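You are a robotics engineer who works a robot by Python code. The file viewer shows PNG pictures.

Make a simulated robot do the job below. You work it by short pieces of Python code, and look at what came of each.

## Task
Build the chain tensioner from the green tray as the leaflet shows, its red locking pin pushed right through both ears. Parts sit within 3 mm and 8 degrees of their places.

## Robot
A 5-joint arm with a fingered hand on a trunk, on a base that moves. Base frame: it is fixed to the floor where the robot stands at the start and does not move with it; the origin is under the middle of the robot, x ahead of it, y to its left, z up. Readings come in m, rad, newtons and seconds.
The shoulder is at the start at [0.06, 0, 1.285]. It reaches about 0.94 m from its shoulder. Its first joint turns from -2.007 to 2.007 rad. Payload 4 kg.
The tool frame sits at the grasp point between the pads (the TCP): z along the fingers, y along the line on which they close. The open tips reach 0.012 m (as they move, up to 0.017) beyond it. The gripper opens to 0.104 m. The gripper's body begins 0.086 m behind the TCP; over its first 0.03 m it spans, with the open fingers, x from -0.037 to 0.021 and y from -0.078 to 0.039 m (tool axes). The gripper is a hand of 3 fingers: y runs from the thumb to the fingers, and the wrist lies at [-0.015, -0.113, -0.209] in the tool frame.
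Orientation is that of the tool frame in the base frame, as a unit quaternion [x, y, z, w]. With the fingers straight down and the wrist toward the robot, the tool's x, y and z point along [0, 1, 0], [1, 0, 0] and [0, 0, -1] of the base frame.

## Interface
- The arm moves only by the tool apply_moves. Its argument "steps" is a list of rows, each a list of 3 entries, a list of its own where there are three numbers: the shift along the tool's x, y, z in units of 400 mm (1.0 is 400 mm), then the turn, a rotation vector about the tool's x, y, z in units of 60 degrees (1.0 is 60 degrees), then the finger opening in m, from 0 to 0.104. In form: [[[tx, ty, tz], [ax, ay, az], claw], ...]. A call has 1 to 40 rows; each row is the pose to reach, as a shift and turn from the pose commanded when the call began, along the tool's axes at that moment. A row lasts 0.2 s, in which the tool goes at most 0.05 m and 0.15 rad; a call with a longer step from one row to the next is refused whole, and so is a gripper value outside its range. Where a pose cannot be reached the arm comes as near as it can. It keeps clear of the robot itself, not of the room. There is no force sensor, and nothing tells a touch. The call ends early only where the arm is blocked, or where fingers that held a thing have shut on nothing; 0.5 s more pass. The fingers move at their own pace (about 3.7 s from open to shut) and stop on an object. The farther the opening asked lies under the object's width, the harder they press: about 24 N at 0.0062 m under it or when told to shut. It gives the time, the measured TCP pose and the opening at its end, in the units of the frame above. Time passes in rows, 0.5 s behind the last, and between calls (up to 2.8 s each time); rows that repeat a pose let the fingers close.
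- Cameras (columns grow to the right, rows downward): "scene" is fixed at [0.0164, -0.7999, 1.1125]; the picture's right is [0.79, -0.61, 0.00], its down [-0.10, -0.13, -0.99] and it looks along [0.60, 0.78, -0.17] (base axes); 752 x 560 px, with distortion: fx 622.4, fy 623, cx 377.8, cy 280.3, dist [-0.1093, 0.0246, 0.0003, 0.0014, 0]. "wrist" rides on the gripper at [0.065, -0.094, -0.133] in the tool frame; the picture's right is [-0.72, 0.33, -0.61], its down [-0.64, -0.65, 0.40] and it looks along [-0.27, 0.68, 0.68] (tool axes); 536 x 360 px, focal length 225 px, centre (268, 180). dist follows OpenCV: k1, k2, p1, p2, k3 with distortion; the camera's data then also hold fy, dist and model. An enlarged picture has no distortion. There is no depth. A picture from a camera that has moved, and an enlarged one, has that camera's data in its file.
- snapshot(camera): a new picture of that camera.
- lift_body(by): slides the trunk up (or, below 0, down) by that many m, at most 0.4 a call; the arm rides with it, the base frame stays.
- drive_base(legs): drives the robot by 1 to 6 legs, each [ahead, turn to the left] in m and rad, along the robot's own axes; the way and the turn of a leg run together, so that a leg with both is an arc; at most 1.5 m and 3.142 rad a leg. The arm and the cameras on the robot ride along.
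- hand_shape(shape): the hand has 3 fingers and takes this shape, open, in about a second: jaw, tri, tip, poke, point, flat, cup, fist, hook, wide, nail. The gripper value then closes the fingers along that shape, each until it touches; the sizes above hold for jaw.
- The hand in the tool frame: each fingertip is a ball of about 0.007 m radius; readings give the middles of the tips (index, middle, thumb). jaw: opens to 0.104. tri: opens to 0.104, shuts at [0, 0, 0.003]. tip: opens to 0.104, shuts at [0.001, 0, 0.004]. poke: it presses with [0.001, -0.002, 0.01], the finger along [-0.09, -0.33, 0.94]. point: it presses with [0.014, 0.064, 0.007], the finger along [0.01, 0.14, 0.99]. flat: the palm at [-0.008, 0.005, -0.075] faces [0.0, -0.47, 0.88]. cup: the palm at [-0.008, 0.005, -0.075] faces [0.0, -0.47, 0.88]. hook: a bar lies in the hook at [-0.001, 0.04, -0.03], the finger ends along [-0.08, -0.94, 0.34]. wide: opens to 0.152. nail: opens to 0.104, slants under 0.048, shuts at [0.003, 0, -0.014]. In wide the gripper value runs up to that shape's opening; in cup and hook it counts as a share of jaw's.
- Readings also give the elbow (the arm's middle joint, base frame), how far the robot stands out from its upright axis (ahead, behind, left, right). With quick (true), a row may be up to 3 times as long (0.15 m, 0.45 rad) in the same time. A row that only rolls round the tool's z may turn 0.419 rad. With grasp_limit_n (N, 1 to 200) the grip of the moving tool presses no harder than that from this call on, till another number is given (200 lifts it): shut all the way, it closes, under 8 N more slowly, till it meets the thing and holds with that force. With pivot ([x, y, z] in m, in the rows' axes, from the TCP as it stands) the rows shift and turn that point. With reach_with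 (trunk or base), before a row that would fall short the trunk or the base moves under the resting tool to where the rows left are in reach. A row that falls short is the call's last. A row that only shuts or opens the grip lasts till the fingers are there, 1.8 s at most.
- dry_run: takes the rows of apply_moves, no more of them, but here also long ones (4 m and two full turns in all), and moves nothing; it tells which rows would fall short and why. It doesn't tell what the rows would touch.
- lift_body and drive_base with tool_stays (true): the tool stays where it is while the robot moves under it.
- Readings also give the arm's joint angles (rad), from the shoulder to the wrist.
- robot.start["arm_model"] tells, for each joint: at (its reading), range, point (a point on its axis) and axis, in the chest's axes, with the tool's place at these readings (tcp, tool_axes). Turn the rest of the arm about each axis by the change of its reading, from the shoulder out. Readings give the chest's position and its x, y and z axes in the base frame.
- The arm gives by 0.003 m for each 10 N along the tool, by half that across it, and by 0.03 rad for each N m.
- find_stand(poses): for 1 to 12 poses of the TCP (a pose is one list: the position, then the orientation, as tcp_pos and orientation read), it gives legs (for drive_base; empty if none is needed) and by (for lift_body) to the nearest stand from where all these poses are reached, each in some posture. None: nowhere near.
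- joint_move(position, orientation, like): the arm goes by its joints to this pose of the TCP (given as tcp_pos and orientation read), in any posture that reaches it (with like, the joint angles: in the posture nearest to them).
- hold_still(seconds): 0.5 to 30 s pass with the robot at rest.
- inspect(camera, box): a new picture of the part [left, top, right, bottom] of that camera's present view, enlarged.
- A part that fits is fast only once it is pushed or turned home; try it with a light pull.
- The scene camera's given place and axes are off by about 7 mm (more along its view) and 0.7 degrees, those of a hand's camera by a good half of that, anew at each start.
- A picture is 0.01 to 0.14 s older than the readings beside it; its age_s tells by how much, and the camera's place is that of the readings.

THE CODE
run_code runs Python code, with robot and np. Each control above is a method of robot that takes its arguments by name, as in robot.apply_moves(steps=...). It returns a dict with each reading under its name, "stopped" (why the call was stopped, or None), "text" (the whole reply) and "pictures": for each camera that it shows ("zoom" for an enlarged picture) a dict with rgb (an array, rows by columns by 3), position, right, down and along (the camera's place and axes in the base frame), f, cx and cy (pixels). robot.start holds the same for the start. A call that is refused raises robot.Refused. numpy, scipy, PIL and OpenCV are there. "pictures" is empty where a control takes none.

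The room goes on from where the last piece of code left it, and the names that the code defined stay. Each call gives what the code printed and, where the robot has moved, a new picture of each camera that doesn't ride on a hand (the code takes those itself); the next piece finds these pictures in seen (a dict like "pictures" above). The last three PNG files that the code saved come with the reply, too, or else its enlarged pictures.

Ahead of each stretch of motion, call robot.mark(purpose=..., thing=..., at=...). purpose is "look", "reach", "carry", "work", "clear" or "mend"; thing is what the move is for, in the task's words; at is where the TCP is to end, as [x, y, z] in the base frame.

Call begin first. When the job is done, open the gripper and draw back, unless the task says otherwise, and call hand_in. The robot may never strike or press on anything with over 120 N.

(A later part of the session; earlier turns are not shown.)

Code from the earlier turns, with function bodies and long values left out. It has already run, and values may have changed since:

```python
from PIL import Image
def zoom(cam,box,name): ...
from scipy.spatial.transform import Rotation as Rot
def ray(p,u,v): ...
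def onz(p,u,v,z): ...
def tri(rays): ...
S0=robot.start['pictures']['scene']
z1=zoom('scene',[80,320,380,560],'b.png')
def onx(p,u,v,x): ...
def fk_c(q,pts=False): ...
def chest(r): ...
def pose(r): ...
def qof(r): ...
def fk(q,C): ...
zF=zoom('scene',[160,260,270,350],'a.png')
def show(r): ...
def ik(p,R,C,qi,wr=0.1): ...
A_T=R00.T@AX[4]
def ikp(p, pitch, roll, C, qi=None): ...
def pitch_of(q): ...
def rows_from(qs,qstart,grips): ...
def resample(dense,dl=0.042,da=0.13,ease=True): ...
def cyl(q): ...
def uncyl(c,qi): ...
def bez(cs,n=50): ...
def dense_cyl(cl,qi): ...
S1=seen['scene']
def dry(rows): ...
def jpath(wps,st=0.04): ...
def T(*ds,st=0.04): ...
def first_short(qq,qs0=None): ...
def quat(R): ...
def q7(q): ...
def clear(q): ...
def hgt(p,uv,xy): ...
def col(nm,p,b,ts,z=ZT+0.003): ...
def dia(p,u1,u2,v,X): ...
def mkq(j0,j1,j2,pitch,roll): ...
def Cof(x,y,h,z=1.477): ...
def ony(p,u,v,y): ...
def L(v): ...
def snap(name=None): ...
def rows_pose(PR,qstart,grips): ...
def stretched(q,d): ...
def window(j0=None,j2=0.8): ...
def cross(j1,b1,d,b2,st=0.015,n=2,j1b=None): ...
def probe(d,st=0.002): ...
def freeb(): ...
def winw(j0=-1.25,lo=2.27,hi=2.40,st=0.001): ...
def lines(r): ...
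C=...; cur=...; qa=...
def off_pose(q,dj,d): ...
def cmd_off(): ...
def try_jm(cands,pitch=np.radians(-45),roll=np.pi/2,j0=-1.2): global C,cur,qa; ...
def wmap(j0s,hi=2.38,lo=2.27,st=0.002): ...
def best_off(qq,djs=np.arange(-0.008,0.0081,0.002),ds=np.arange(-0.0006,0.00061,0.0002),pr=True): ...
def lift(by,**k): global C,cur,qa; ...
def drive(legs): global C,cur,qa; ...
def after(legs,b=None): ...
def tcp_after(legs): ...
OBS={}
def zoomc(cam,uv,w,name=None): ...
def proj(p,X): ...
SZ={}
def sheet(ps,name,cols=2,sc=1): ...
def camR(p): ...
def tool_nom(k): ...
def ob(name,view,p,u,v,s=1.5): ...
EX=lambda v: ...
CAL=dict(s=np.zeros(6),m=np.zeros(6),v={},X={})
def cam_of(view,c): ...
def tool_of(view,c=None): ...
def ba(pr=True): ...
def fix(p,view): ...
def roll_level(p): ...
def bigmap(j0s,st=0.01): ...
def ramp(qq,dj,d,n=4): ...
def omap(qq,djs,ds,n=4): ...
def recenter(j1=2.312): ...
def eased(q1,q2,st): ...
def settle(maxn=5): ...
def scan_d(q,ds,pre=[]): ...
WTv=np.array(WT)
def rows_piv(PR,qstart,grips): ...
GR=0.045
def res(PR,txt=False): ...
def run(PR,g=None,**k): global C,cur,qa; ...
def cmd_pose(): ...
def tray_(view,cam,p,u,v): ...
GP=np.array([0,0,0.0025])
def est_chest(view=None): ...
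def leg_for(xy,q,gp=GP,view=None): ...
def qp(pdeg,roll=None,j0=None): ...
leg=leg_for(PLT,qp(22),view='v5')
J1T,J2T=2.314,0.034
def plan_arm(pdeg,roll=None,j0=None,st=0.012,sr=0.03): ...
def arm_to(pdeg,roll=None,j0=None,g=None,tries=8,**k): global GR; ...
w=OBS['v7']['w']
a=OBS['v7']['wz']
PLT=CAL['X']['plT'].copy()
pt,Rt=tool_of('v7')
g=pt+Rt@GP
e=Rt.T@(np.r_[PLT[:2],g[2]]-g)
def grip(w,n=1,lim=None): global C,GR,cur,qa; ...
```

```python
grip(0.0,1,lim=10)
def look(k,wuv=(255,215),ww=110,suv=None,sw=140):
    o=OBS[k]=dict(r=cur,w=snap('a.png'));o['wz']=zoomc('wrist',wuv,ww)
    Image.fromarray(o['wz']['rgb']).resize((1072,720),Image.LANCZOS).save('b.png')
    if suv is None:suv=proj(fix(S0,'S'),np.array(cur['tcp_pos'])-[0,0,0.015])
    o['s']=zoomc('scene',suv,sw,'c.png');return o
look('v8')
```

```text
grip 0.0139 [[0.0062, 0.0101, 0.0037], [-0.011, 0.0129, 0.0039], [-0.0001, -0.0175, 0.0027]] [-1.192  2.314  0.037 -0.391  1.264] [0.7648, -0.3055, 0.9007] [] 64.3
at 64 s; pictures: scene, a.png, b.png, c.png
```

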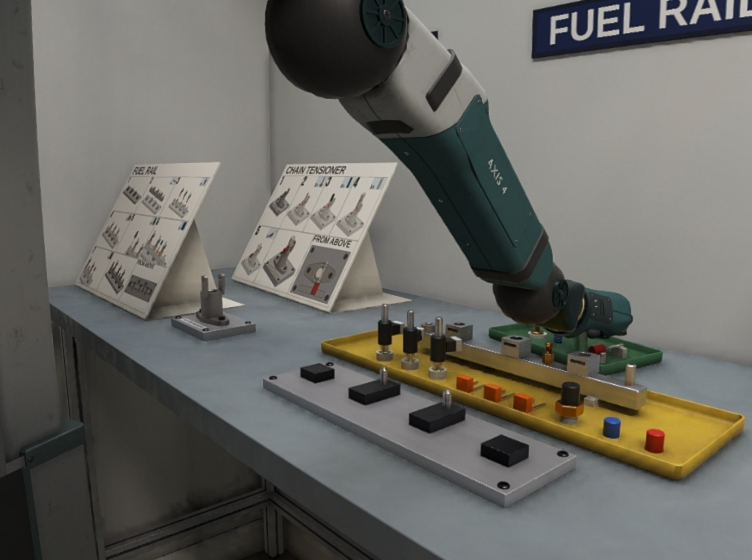

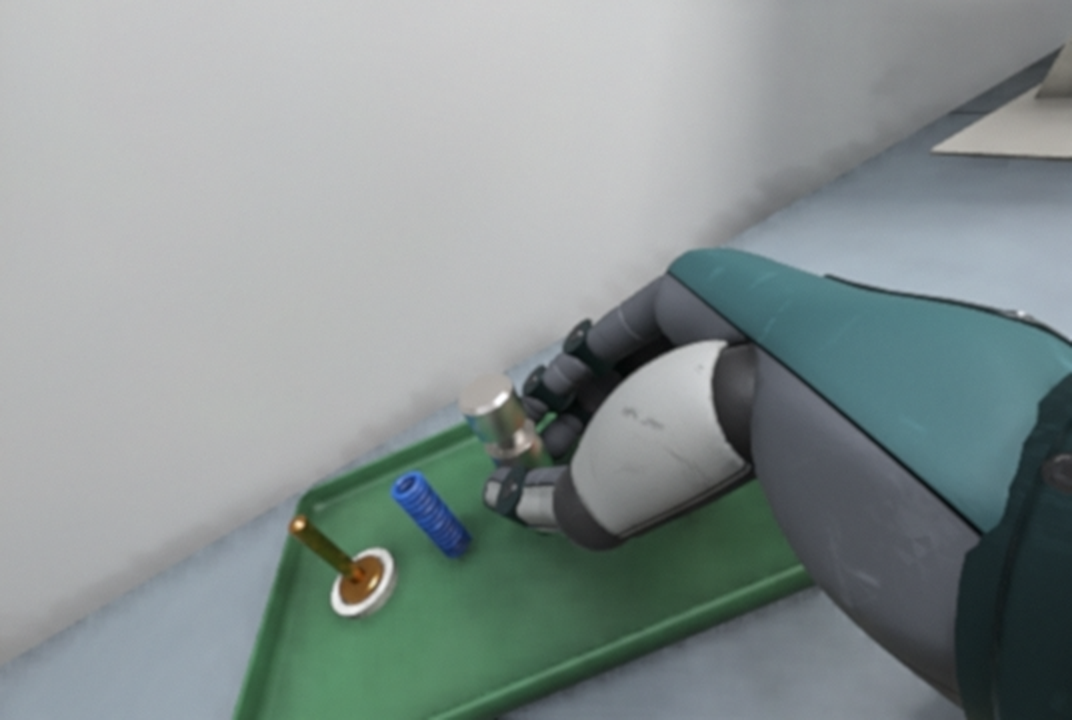

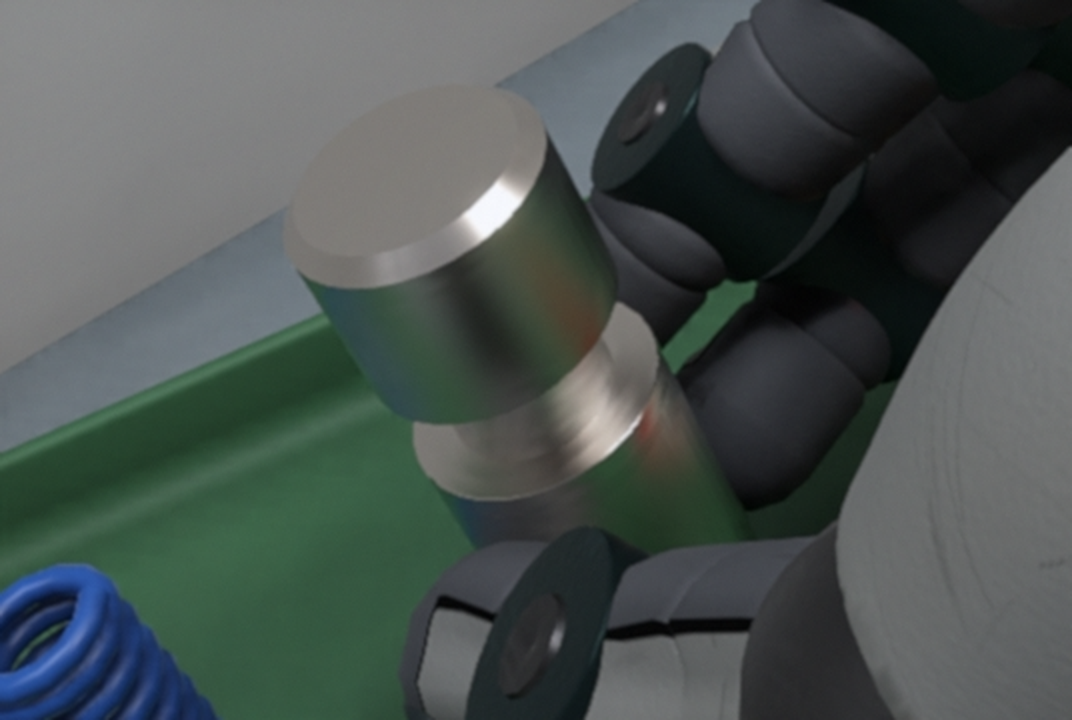

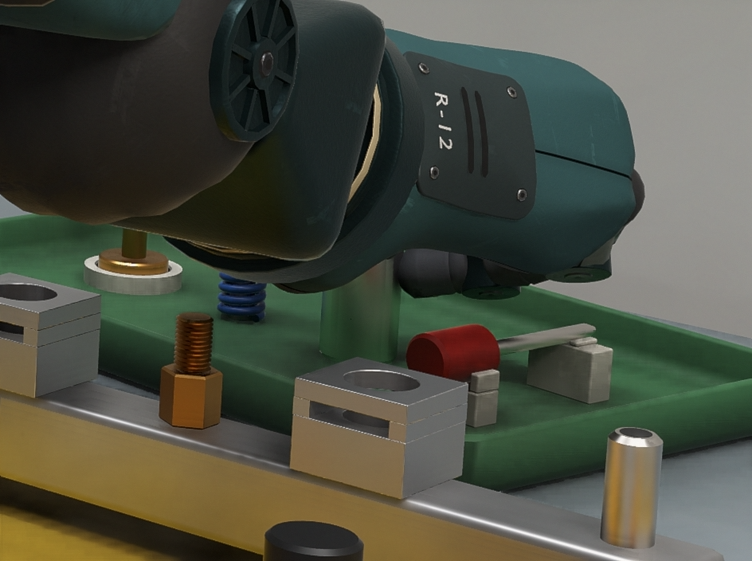

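```python
robot.mark(purpose='carry',thing='plunger',at=L(fk(qp(0),C)[0]+[0,0,0.011]))
lift(0.011)
print(cur['gripper_width'],cur['fingertips'])
look('v9')
```

```text
lift 0.011 [-1.192  2.313  0.038 -0.393  1.264] [0.7653, -0.3055, 0.911] [0.0267, -0.4014, 1.4759] [-0.99, 0.0] []
0.0136 [[0.0062, 0.0101, 0.0037], [-0.011, 0.0129, 0.0039], [-0.0001, -0.0175, 0.0027]]
at 65 s; pictures: scene, a.png, b.png, c.png
```

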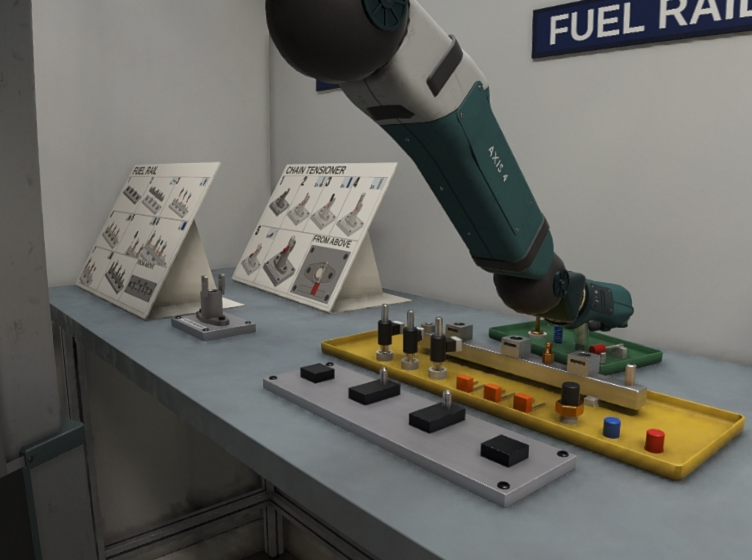

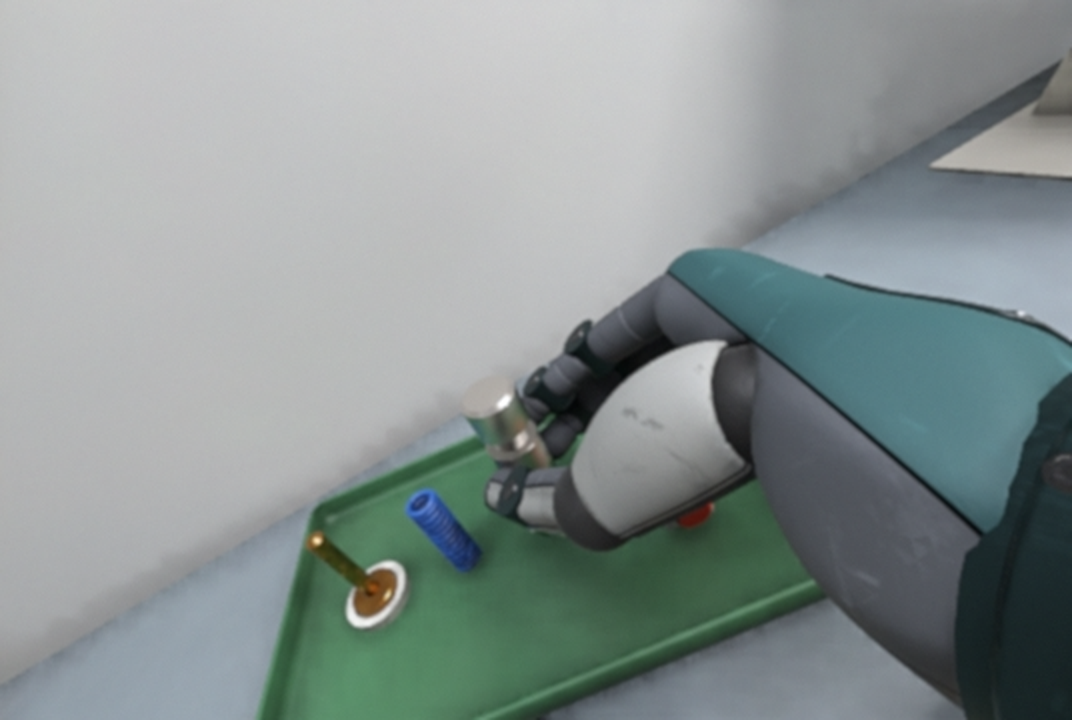

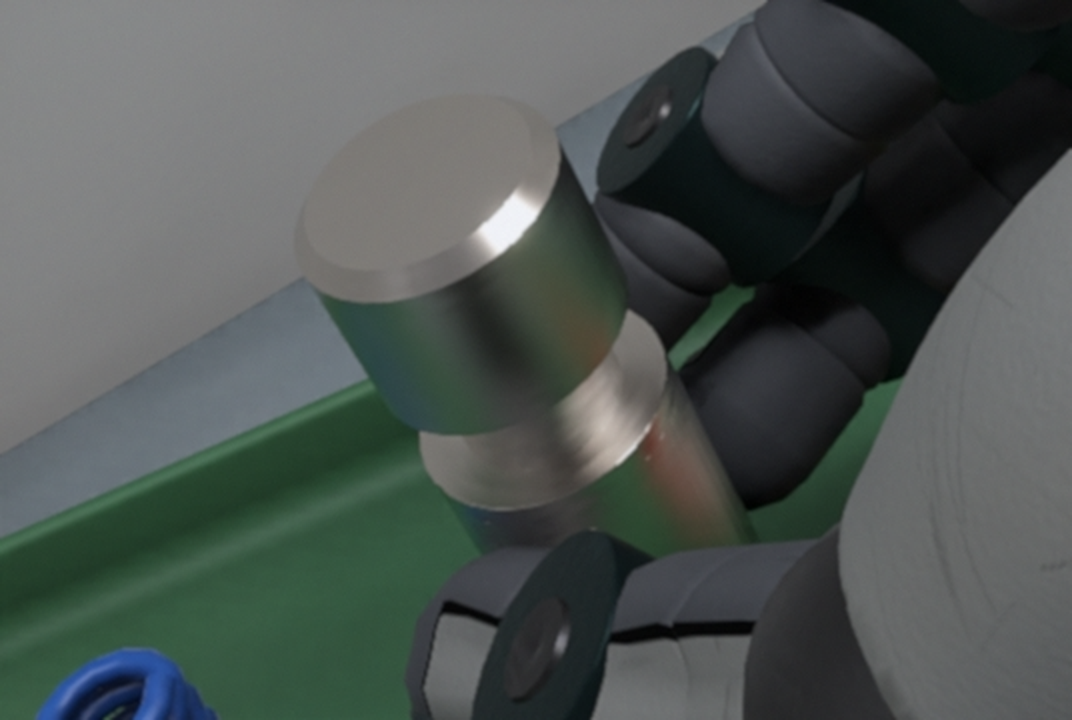

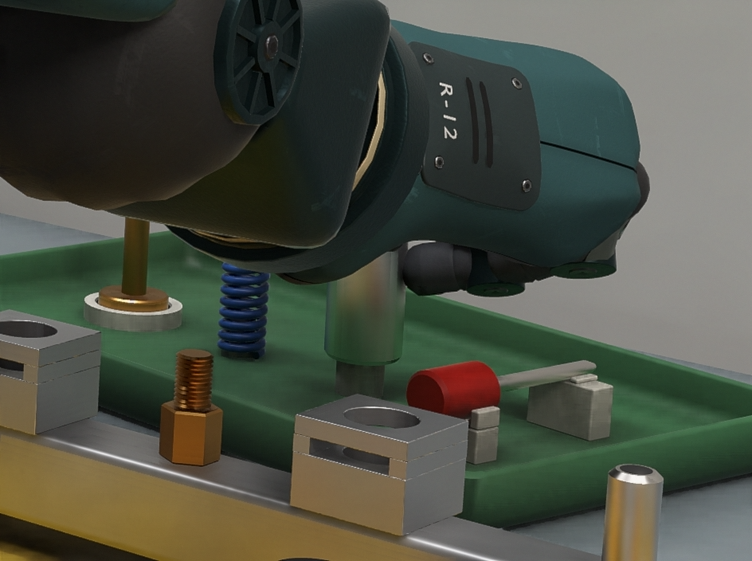

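```python
z=zoomc('scene',(571,340),56);
def boost(a,g=0.6):return (255*(np.array(a)/255.)**g).astype(np.uint8)
Image.fromarray(boost(z['rgb'])).save('a.png')
Image.fromarray(boost(SZ['tray']['rgb'][140:390,180:340])).resize((640,1000),Image.LANCZOS).save('b.png')
z2=zoomc('wrist',(225,268),60);Image.fromarray(boost(z2['rgb'])).resize((1072,720),Image.LANCZOS).save('c.png')
```

```text
at 65 s; pictures: a.png, b.png, c.png
```

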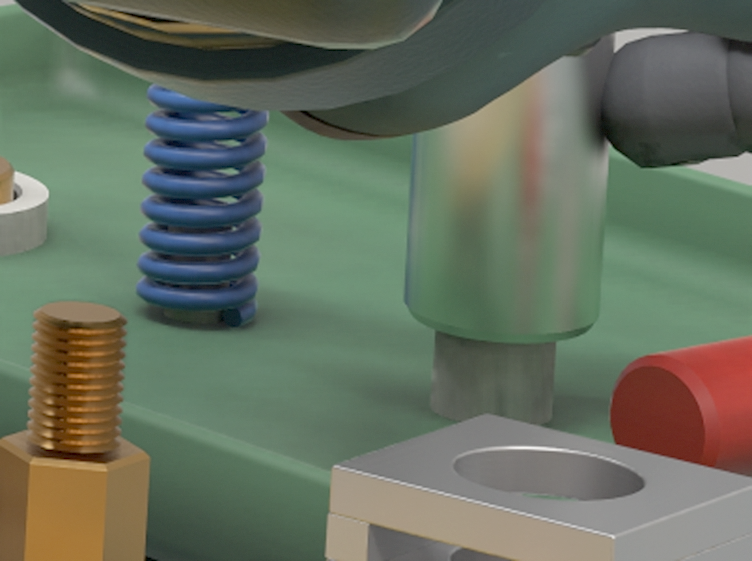

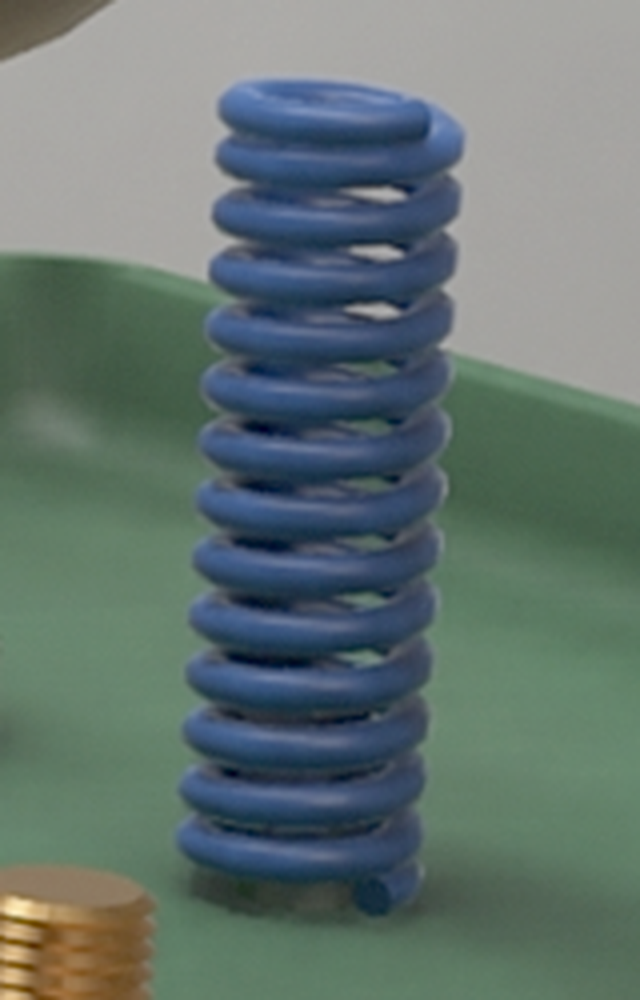

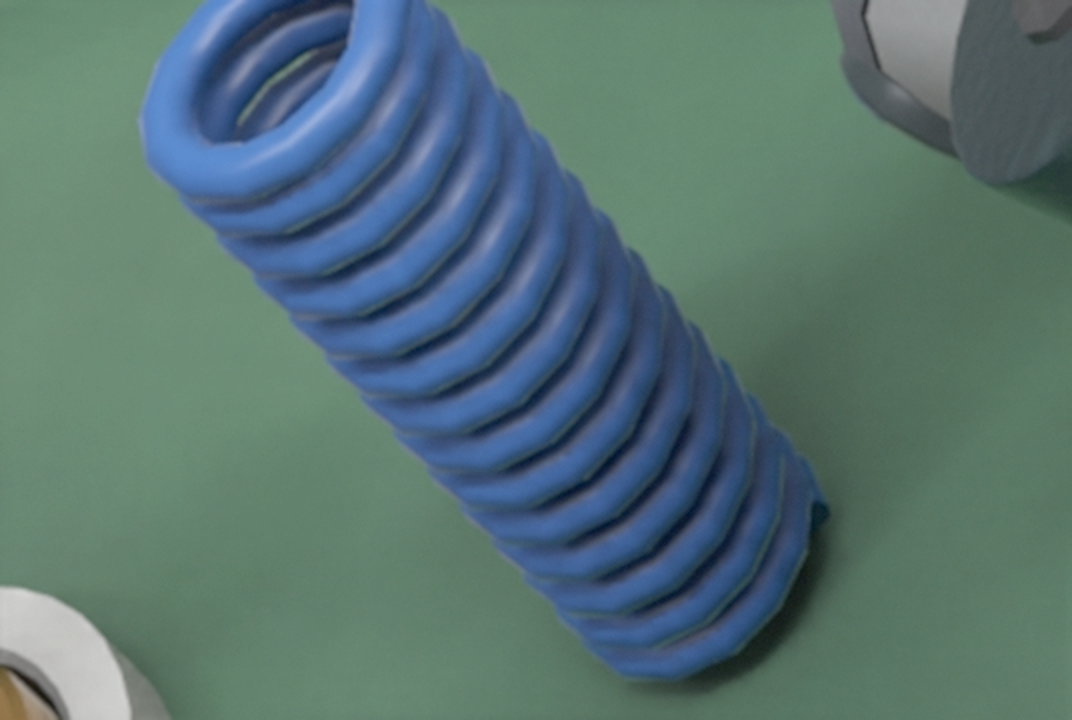

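```python
ROLLP=qa[4]
print(arm_to(4,roll=ROLLP,tries=5))
print(cur['fingertips'])
look('v10')
ZT=0.8598;zFc=fix(zF,'S')
a_=onz(zFc,103,413,ZT);b_=onz(zFc,634,443,ZT);c_=onz(zFc,305,503,ZT);FC=(a_+b_)/2
print('fixture',a_,c_,b_,FC,[round(hgt(zFc,t,FC),4) for t in [(362,368),(360,342),(352,192),(358,120),(358,94)]])
S1c=fix(S1,'S')
for nm,q in [('yt1',(322,351)),('leafCT',(331,312)),('leafCT2',(411,301)),('leafFR',(146,319)),('leafFR2',(245,305)),('fp1',(264,387)),('edge',(105,340)),('edge',(340,550))]:print(nm,onz(S1c,*q,ZT))
```

```text
rows 27 ok dj -0.004..0.006 bad 0 want -0.0010 use -0.0010 d -0.00012
[-1.192  2.307  0.049 -0.489  1.258] pitch 17.0 [0.772, -0.3063, 0.9321] 0.0138 ["out of reach, approached as far as the arm can: row 9 (row 9: the arm would meet the robot's body; short by 0.004 m and 0.017 rad)"]
  rows 19 ok dj -0.003..0.008 bad 0 want -0.0007 use 0.0000 d -0.00046
[-1.192  2.313  0.04  -0.716  1.267] pitch 3.8 [0.7801, -0.3032, 0.9855] 0.0138 []
True
[[0.0062, 0.0101, 0.0037], [-0.011, 0.0129, 0.0039], [0.0007, -0.0177, 0.0041]]
fixture [0.3523 0.1798 0.8598] [0.3611 0.0655 0.8598] [0.4501 0.0703 0.8598] [0.4012 0.1251 0.8598] [np.float64(0.8757), np.float64(0.8826), np.float64(0.9219), np.float64(0.9405), np.float64(0.9472)]
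yt1 [ 0.4775 -0.0806  0.8598]
leafCT [0.6226 0.117  0.8598]
leafCT2 [0.8015 0.1058 0.8598]
leafFR [0.3338 0.2558 0.8598]
leafFR2 [0.523  0.2605 0.8598]
fp1 [ 0.3422 -0.1662  0.8598]
edge [0.2403 0.1562 0.8598]
edge [ 0.2329 -0.4856  0.8598]
at 72 s; pictures: scene, a.png, b.png, c.png
```

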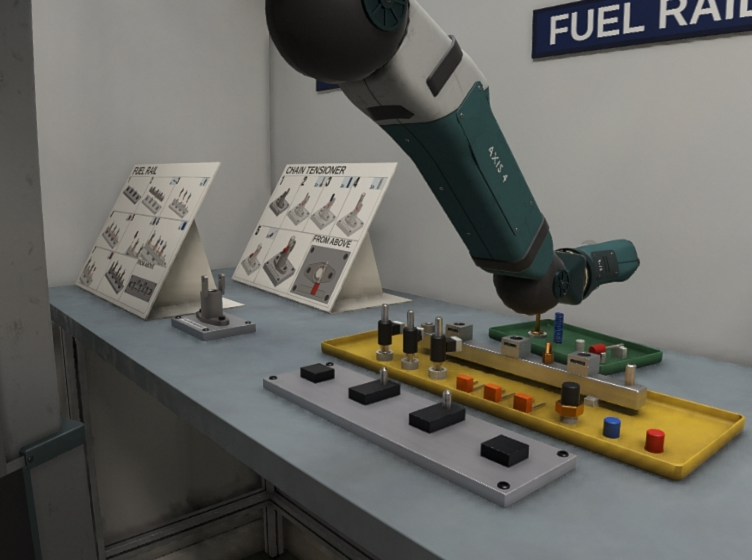

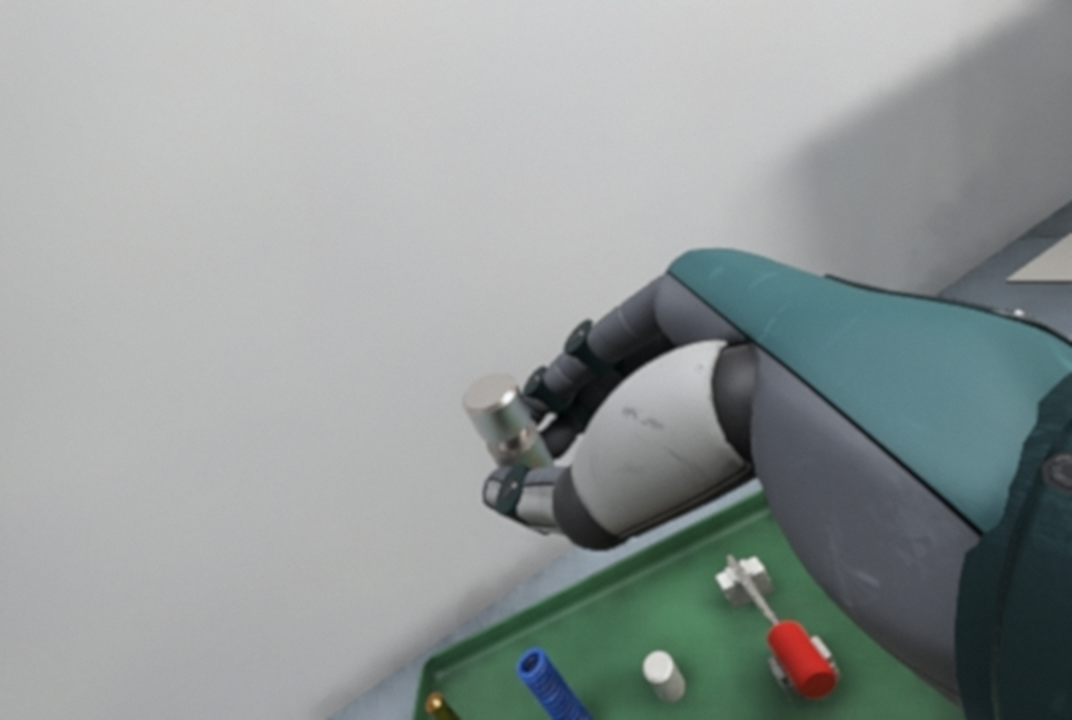

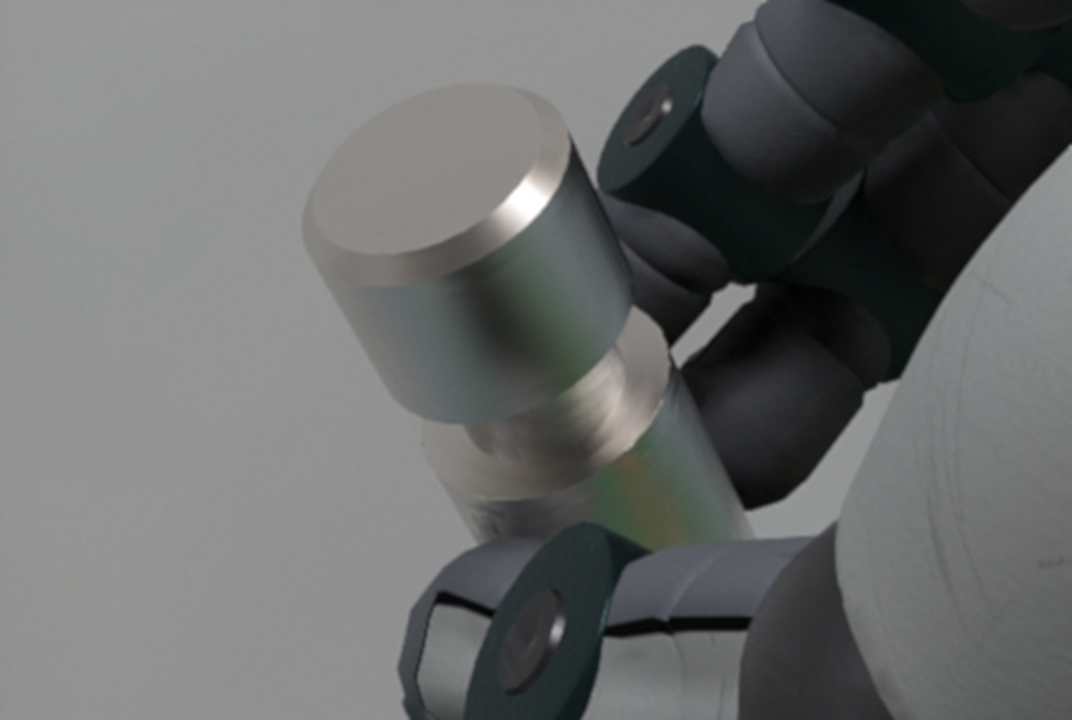

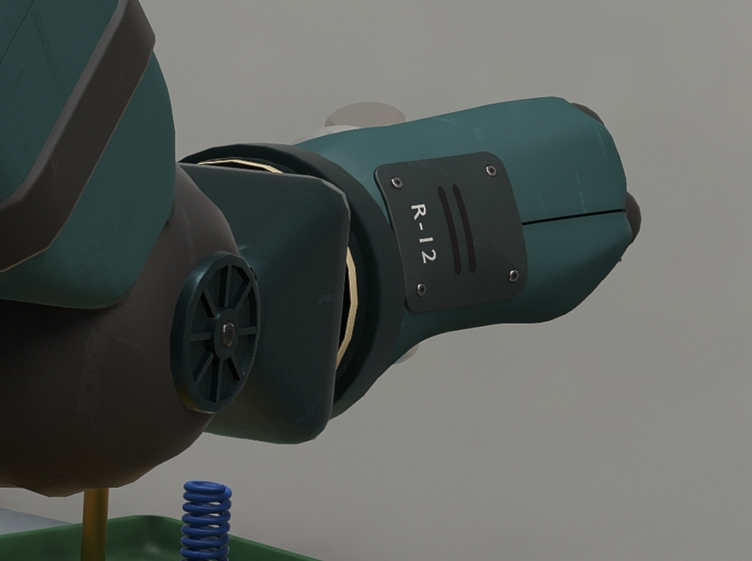

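```python
o=OBS['v10'];o['pz']=zoomc('wrist',(388,313),125);Image.fromarray(o['pz']['rgb']).resize((1072,720),Image.LANCZOS).save('a.png')
o['wz2']=[zoomc('wrist',uv,90) for uv in [(245,330),(330,330)]];sheet(o['wz2'],'b.png')
SZ['pin']=zoomc('scene',(603,350),64,'c.png')
```

```text
at 72 s; pictures: a.png, b.png, c.png
```

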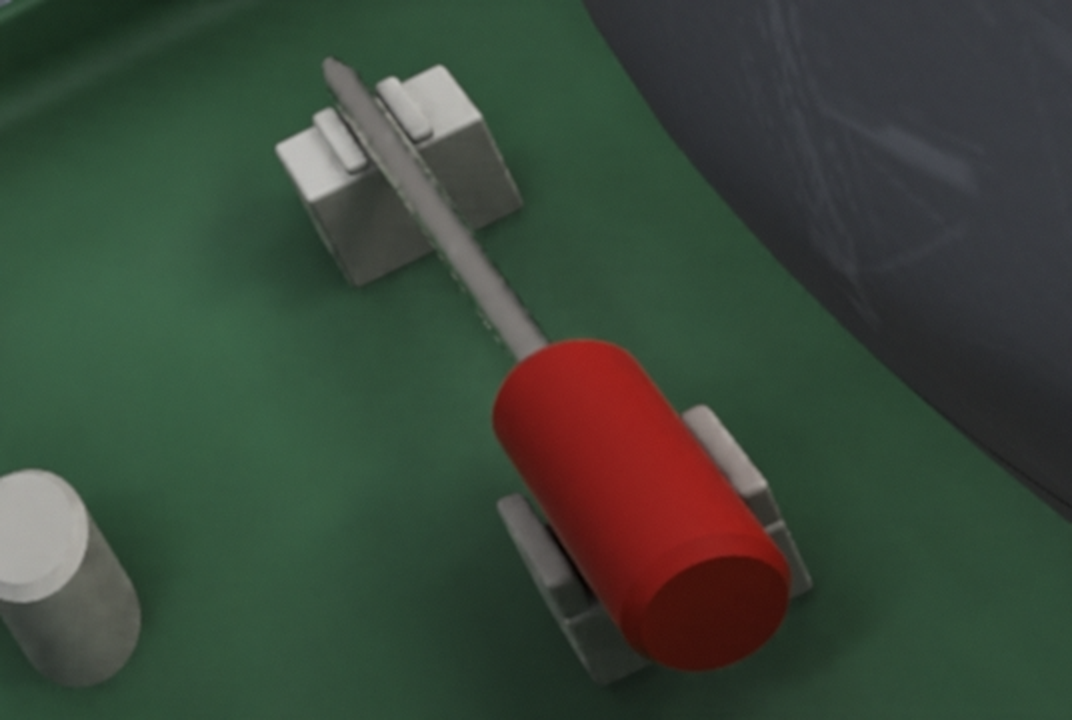

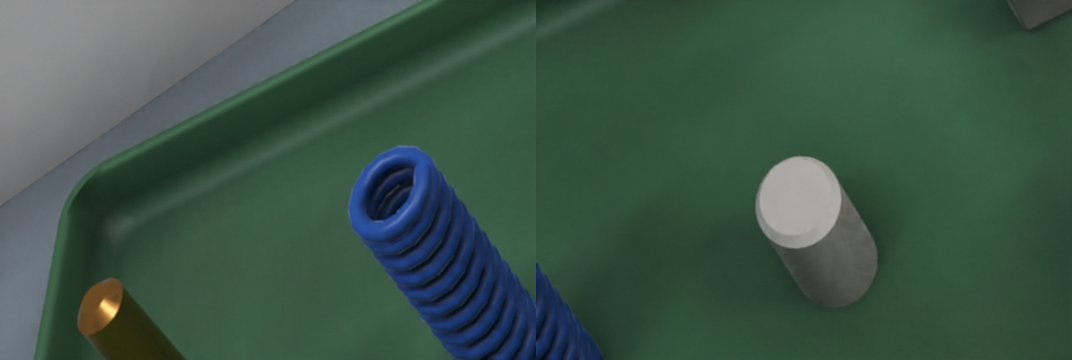

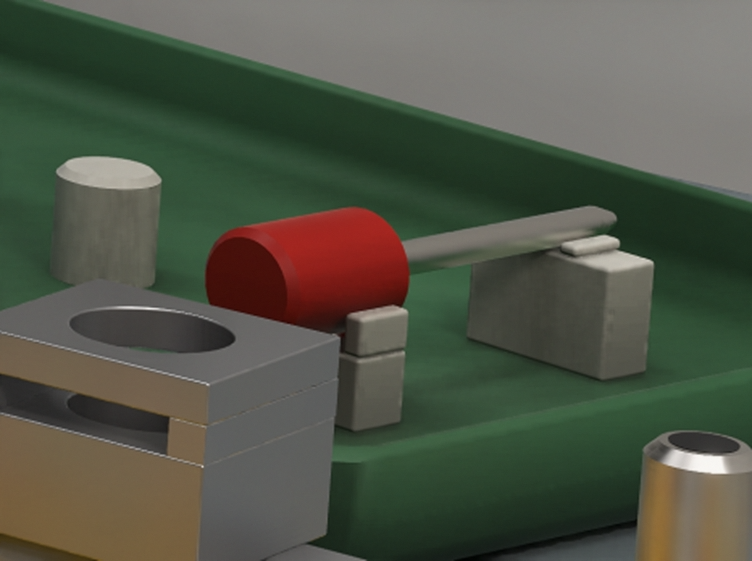

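```python
pz=o['pz'];s=SZ['pin']
def h2(u,v):return (u-0.5)/2,(v-0.5)/2
ob('pinR','v10',pz,*h2(716,612));ob('pinR','S',s,247,283,3)
ob('pinT','v10',pz,*h2(328,62));ob('pinT','S',s,614,217,3)
ob('cr2b','v10',pz,*h2(358,286));ob('cr2r','v10',pz,*h2(523,204));ob('cr2r','S',s,602,379,3)
ob('cr1r','v10',pz,*h2(813,586));ob('cr1r','S',s,355,431,3)
ob('cr1t','v10',pz,*h2(705,404));ob('cr1t','S',s,407,309,3)
ob('cr1l','v10',pz,*h2(600,684))
ob('peg','v10',o['wz2'][1],800-536,196);ob('peg','S',s,108,166,3)
ob('spT','v10',o['wz2'][0],392,191,2);ob('gT','v10',o['wz2'][0],95,304,2)
ba(False)
for k in ('pinR','pinT','cr2b','cr2r','cr1r','cr1t','peg','spT','gT','plT'):print(k,CAL['X'][k])
d=CAL['X']['pinT']-CAL['X']['pinR'];print(np.linalg.norm(d),np.degrees(np.arctan2(d[1],d[0])))
sc=fix(s,'S');u=d/np.linalg.norm(d)
for t in (0,0.02,0.024,0.026,0.028,0.03):print(t,proj(sc,CAL['X']['pinR']+t*u),2*proj(fix(pz,'v10'),CAL['X']['pinR']+t*u))
X=CAL['X']['pinR']+0.02*u
print('handle r',hgt(sc,(352,207),CAL['X']['pinR']+0.024*u)-X[2],'shaft d',hgt(sc,(450,232),CAL['X']['pinR']+0.042*u)-hgt(sc,(450,267),CAL['X']['pinR']+0.042*u))
z1c=fix(z1,'S');print([onz(z1c,*q,ZT) for q in [(100,42),(400,240),(740,464)]])
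zE=zoomc('scene',(200,440),330,'a.png')
```

```text
scene [ 0.0094  0.0042 -0.0021 -0.0096 -0.0009  0.0062] mount [ 0.0003  0.0016  0.0002  0.0025 -0.0009  0.0007] cost 24.7 n 66
  res ('tool', 'v1', (-0.0011, -0.0306, 0.0031)) v1 [0.7055 3.2038]
pinR [ 0.7271 -0.3485  0.8799]
pinT [ 0.7898 -0.3572  0.8791]
cr2b [ 0.7784 -0.3461  0.8637]
cr2r [ 0.7761 -0.3653  0.8636]
cr1r [ 0.7341 -0.3594  0.8635]
cr1t [ 0.7415 -0.3604  0.8772]
peg [ 0.7656 -0.3037  0.8776]
spT [ 0.7726 -0.26    0.9071]
gT [ 0.7787 -0.2172  0.9126]
plT [ 0.7661 -0.303   0.9334]
0.06330414268324419 -7.919316606642637
0 [246.2526 283.3791] [715.5425 611.0747]
0.02 [365.1021 262.1121] [563.2249 394.9373]
0.024 [388.5326 257.9195] [536.7684 357.3957]
0.026 [400.2061 255.8306] [523.9705 339.2355]
0.028 [411.8519 253.7468] [511.447  321.4649]
0.03 [423.47   251.6678] [499.1894 304.0715]
handle r 0.005689278513420715 shaft d 0.0042967756245588795
[array([0.2426, 0.1701, 0.8598]), array([ 0.2653, -0.2534,  0.8598]), array([ 0.2776, -0.481 ,  0.8598])]
at 72 s; pictures: a.png
```

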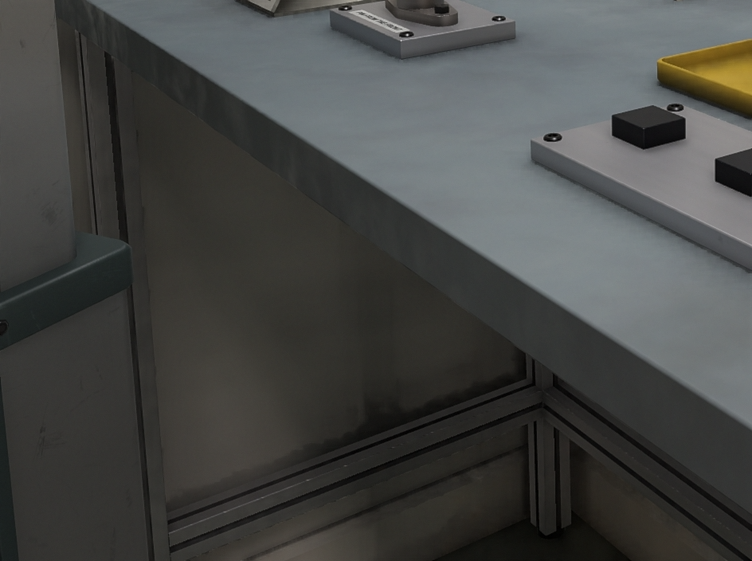

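```python
def hand_pts(w=None):
    y=(cur['gripper_width'] if w is None else w)/2+0.0075;k=(y-0.030)
    ch=[([(0.006,y,0.004),(0.006,0.037+0.85*k,-0.011-0.2*k),(0.007,0.0415+0.5*k,-0.036),(0.0095,0.031,-0.074)],[0.007,0.008,0.009,0.012]),
        ([(-0.011,y,0.003),(-0.011,0.043+0.85*k,-0.010-0.2*k),(-0.012,0.054+0.5*k,-0.036),(-0.011,0.035,-0.078)],[0.007,0.008,0.009,0.012]),
        ([(0,-y,0.0025),(0,-0.039-0.8*k,-0.020),(0.001,-0.041-0.5*k,-0.054),(0,-0.045,-0.10)],[0.008,0.009,0.0125,0.02])]
    P=[]
    for pts,rs in ch:
        for i in range(3):
            for t in np.linspace(0,1,7):P.append(np.r_[np.array(pts[i])*(1-t)+np.array(pts[i+1])*t,rs[i]*(1-t)+rs[i+1]*t])
    P+=[np.r_[-0.008,0.018,-0.092,0.026],np.r_[-0.010,-0.015,-0.108,0.027],np.r_[-0.012,-0.04,-0.122,0.027]]
    P+=[np.r_[WTv+A_T*a,r_] for a,r_ in ((0,0.04),(0.04,0.038),(0.07,0.036))]
    return np.array(P)
def seg(a,b,n=25):return np.array(a)+np.outer(np.linspace(0,1,n),np.array(b)-np.array(a))
OBST={'leafFR':np.r_[seg((0.334,0.25,0.86),(0.476,0.248,1.125)),seg((0.41,0.25,1.0),(0.385,0.66,1.0))],
 'leafCT':np.r_[seg((0.622,0.115,0.86),(0.761,0.102,1.125)),seg((0.69,0.11,1.0),(0.71,0.55,1.0))],
 'inj':np.concatenate([seg((x,y,0.86),(x,y,0.937),8) for x,y in ((0.518,-0.172),(0.521,-0.222),(0.523,-0.27))]),
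 'rail':seg((0.605,-0.15,0.911),(0.62,-0.49,0.911)),
 'housing':np.concatenate([seg((0.401+dx,0.125+dy,0.88),(0.401+dx,0.125+dy,0.948),8) for dx,dy in ((-0.018,-0.012),(0.018,-0.012),(0,0.017))]),
 'wall':np.concatenate([seg((0.915,-0.6,z),(0.85,0.52,z),80) for z in (0.9,0.95,1.0,1.05)])}
def path_check(legs,q=None,extra=[]):
    q=qa if q is None else q;H=hand_pts()
    if len(extra):H=np.r_[H,np.array(extra)]
    b=np.array(cur['robot x, y, heading']);m={k:9 for k in OBST};wy=9;ce=9
    for a,t in legs:
        for s in np.linspace(0,1,30):
            bb=after([[a*s,t*s]],b);p,R=fk(q,Cof(*bb,C[0][2]));P=p+H[:,:3]@R.T
            for k,O in OBST.items():m[k]=min(m[k],(np.linalg.norm(P[:,None]-O[None],axis=2)-H[:,3:]).min())
            Rb=Rot.from_euler('z',bb[2]).as_matrix()[:2,:2]
            K=bb[:2]+np.array([[1,1],[1,-1],[-1,1],[-1,-1]])*[0.286,0.326]@Rb.T
            wy=min(wy,(0.679+0.057*(K[:,0]-0.208)-K[:,1]).min())
            K=bb[:2]+np.array([[1,1],[1,-1],[-1,1],[-1,-1]])*[0.075,0.075]@Rb.T
            ce=min(ce,(0.2426-0.0538*(K[:,1]-0.17)-K[:,0]).min())
        b=after([[a,t]],b)
    print({k:round(float(v),3) for k,v in m.items()},'base-wall %.3f column-edge %.3f'%(wy,ce),'end',b)
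def stand_for(xy,phi,q,gp=GP):
    h=np.radians(phi)+q[0];p,R=fk(q,Cof(0,0,h));return np.r_[np.array(xy[:2])-(p+R@gp)[:2],h]
def wrap(a):return (a+np.pi)%(2*np.pi)-np.pi
def legs_to(b2,mode):
    b=np.array(cur['robot x, y, heading']);b[:2]=C[0][:2]*0.5+b[:2]*0.5;d=b2[:2]-b[:2];ang=np.arctan2(d[1],d[0]);sg=1
    if abs(wrap(ang-b[2]))>np.pi/2:ang=wrap(ang+np.pi);sg=-1
    if mode=='ta':
        t=2*wrap(b2[2]-ang);return [[0,wrap(b2[2]-t-b[2])],[sg*np.hypot(*d)/np.sinc(t/2/np.pi),t]]
    if mode=='at':
        t=2*wrap(ang-b[2]);return [[sg*np.hypot(*d)/np.sinc(t/2/np.pi),t],[0,wrap(b2[2]-t-b[2])]]
STP=np.array([0.44,0.015]);STS=np.array([0.40,-0.04])
legs=legs_to(stand_for(STP,-3,qp(22,ROLLP)),'ta');print(legs)
path_check(legs,extra=[[-0.03,0,0.018,0.012]])
o_,d_=ray(fix(zE,'S'),131,260);B=np.array(cur['robot x, y, heading']);n_=np.array([d_[1],-d_[0]]);n_/=np.linalg.norm(n_)
print('column extent',(o_[:2]-B[:2])@n_,'dir in base',np.degrees(np.arctan2(n_[1],n_[0])-B[2]))
```

```text
[[0, np.float64(0.358109556662352)], [np.float64(-0.5834014666110645), np.float64(-0.5704694342221819)]]
{'leafFR': 0.217, 'leafCT': 0.132, 'inj': 0.019, 'rail': 0.044, 'housing': 0.087, 'wall': 0.094} base-wall 0.216 column-edge 0.141 end [-0.3049  0.0706 -1.2444]
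column extent 0.0710332867716749 dir in base 48.803205875720266
at 72 s; pictures: none, as the robot has not moved
```

```python
robot.mark(purpose='carry',thing='plunger',at=[0.44,0.015,0.90])
drive(legs)
o=look('v11')
w=fix(o['w'],'v11');print(proj(w,[0.401,0.125,0.93]))
```

```text
drive [0.0275, -0.4022, -0.862] [-1.196  2.323  0.021 -0.705  1.267] [0.7493, -0.1664, 0.9849] ["stopped in leg 1: the robot was blocked (arm near the robot's body); the commanded pose is now the measured one"] dt 2.3
[ 706.5477 -456.9009]
at 74 s; pictures: scene, a.png, b.png, c.png
```

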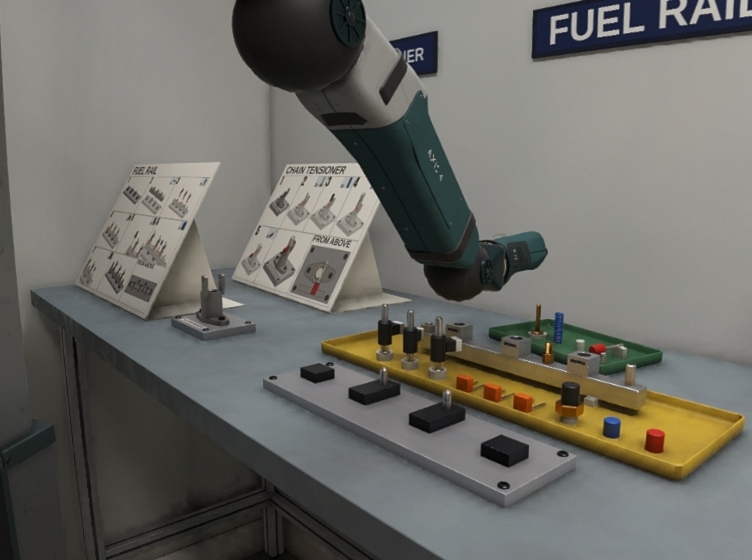

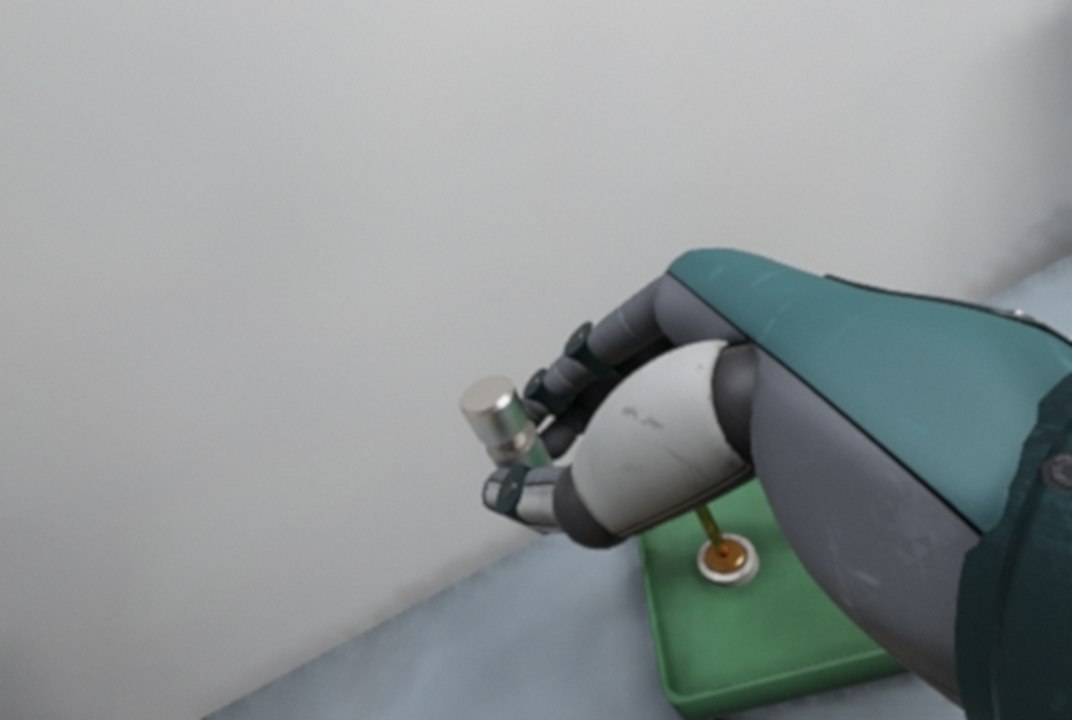

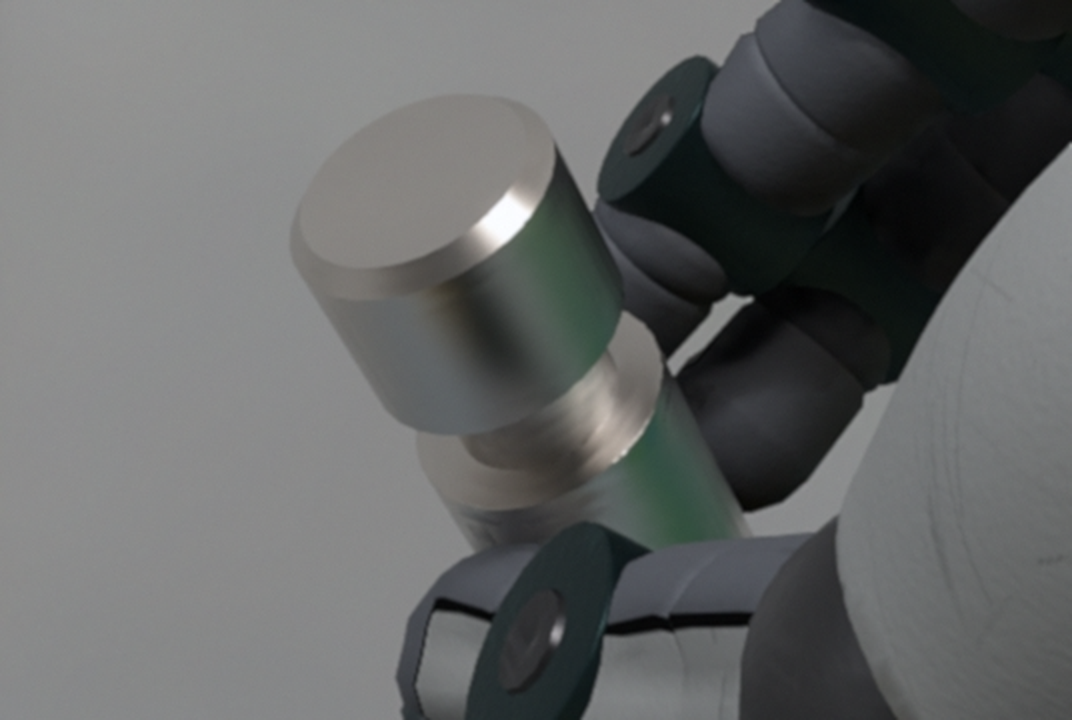

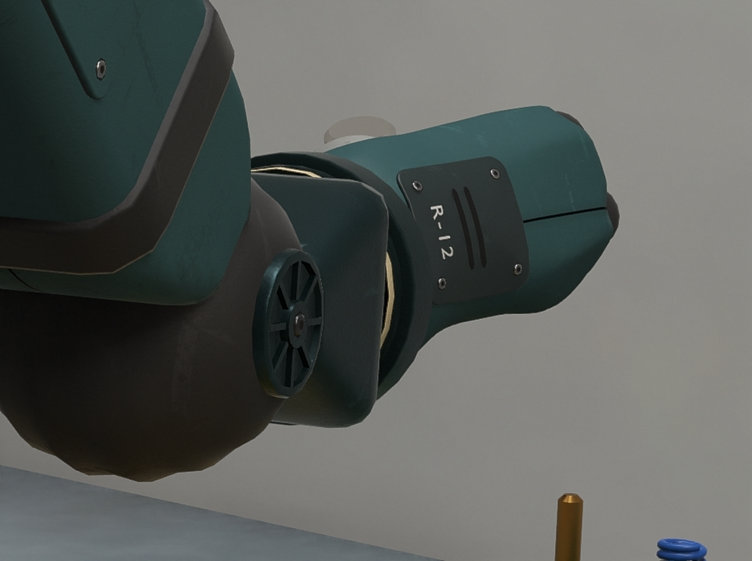

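```python
def goto(xy,phi,q,mode,gp=GP,tries=4):
    for i in range(tries):
        legs=legs_to(stand_for(xy,phi,q,gp),mode);print(np.array(legs));path_check(legs)
        legs=[l for l in legs if abs(l[0])>1e-3 or abs(l[1])>0.01]
        drive(legs)
        if cur['stopped'] is None:return True
        if np.hypot(*(stand_for(xy,phi,q,gp)[:2]-cur['robot x, y, heading'][:2]))<0.15:return False
    return False
print(goto(STP,-3,qp(22,ROLLP),'ta'))
o=look('v12')
w=fix(o['w'],'v12');print(proj(w,[0.401,0.125,0.93]))
```

```text
[[ 0.      0.1908]
 [-0.5841 -0.5772]]
{'leafFR': 0.219, 'leafCT': 0.131, 'inj': 0.019, 'rail': 0.044, 'housing': 0.089, 'wall': 0.113} base-wall 0.218 column-edge 0.140 end [-0.303   0.0696 -1.2484]
drive [0.0218, -0.3996, -0.805] [-1.196  2.323  0.021 -0.705  1.267] [0.735, -0.1293, 0.9844] ["stopped in leg 1: the robot was blocked (arm near the robot's body); the commanded pose is now the measured one"] dt 2.0
[[ 0.      0.1281]
 [-0.5812 -0.5715]]
{'leafFR': 0.217, 'leafCT': 0.132, 'inj': 0.019, 'rail': 0.046, 'housing': 0.087, 'wall': 0.129} base-wall 0.217 column-edge 0.145 end [-0.3058  0.0709 -1.2484]
drive [0.0189, -0.4018, -0.784] [-1.196  2.323  0.021 -0.705  1.267] [0.7296, -0.1142, 0.9842] ["stopped in leg 1: the robot was blocked (arm near the robot's body); the commanded pose is now the measured one"] dt 1.9
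[[ 0.      0.1008]
 [-0.5811 -0.5651]]
{'leafFR': 0.218, 'leafCT': 0.139, 'inj': 0.018, 'rail': 0.047, 'housing': 0.088, 'wall': 0.136} base-wall 0.218 column-edge 0.148 end [-0.3072  0.0698 -1.2484]
drive [0.0273, -0.4042, -0.736] [-1.196  2.321  0.028 -0.709  1.267] [0.7139, -0.0794, 0.983] ["stopped in leg 1: the robot was blocked (arm near the robot's body); the commanded pose is now the measured one"] dt 2.0
[[ 0.      0.0624]
 [-0.5848 -0.5747]]
{'leafFR': 0.22, 'leafCT': 0.135, 'inj': 0.018, 'rail': 0.046, 'housing': 0.089, 'wall': 0.139} base-wall 0.219 column-edge 0.140 end [-0.303   0.0686 -1.2484]
drive [-0.0257, -0.3579, -0.733] [-1.196  2.323  0.023 -0.707  1.267] [0.6652, -0.0395, 0.9838] ["stopped in leg 2: the robot was blocked (arm near the robot's body); the commanded pose is now the measured one"] dt 2.8
False
[ 1779.5431 -2414.8822]
at 83 s; pictures: scene, a.png, b.png, c.png
```

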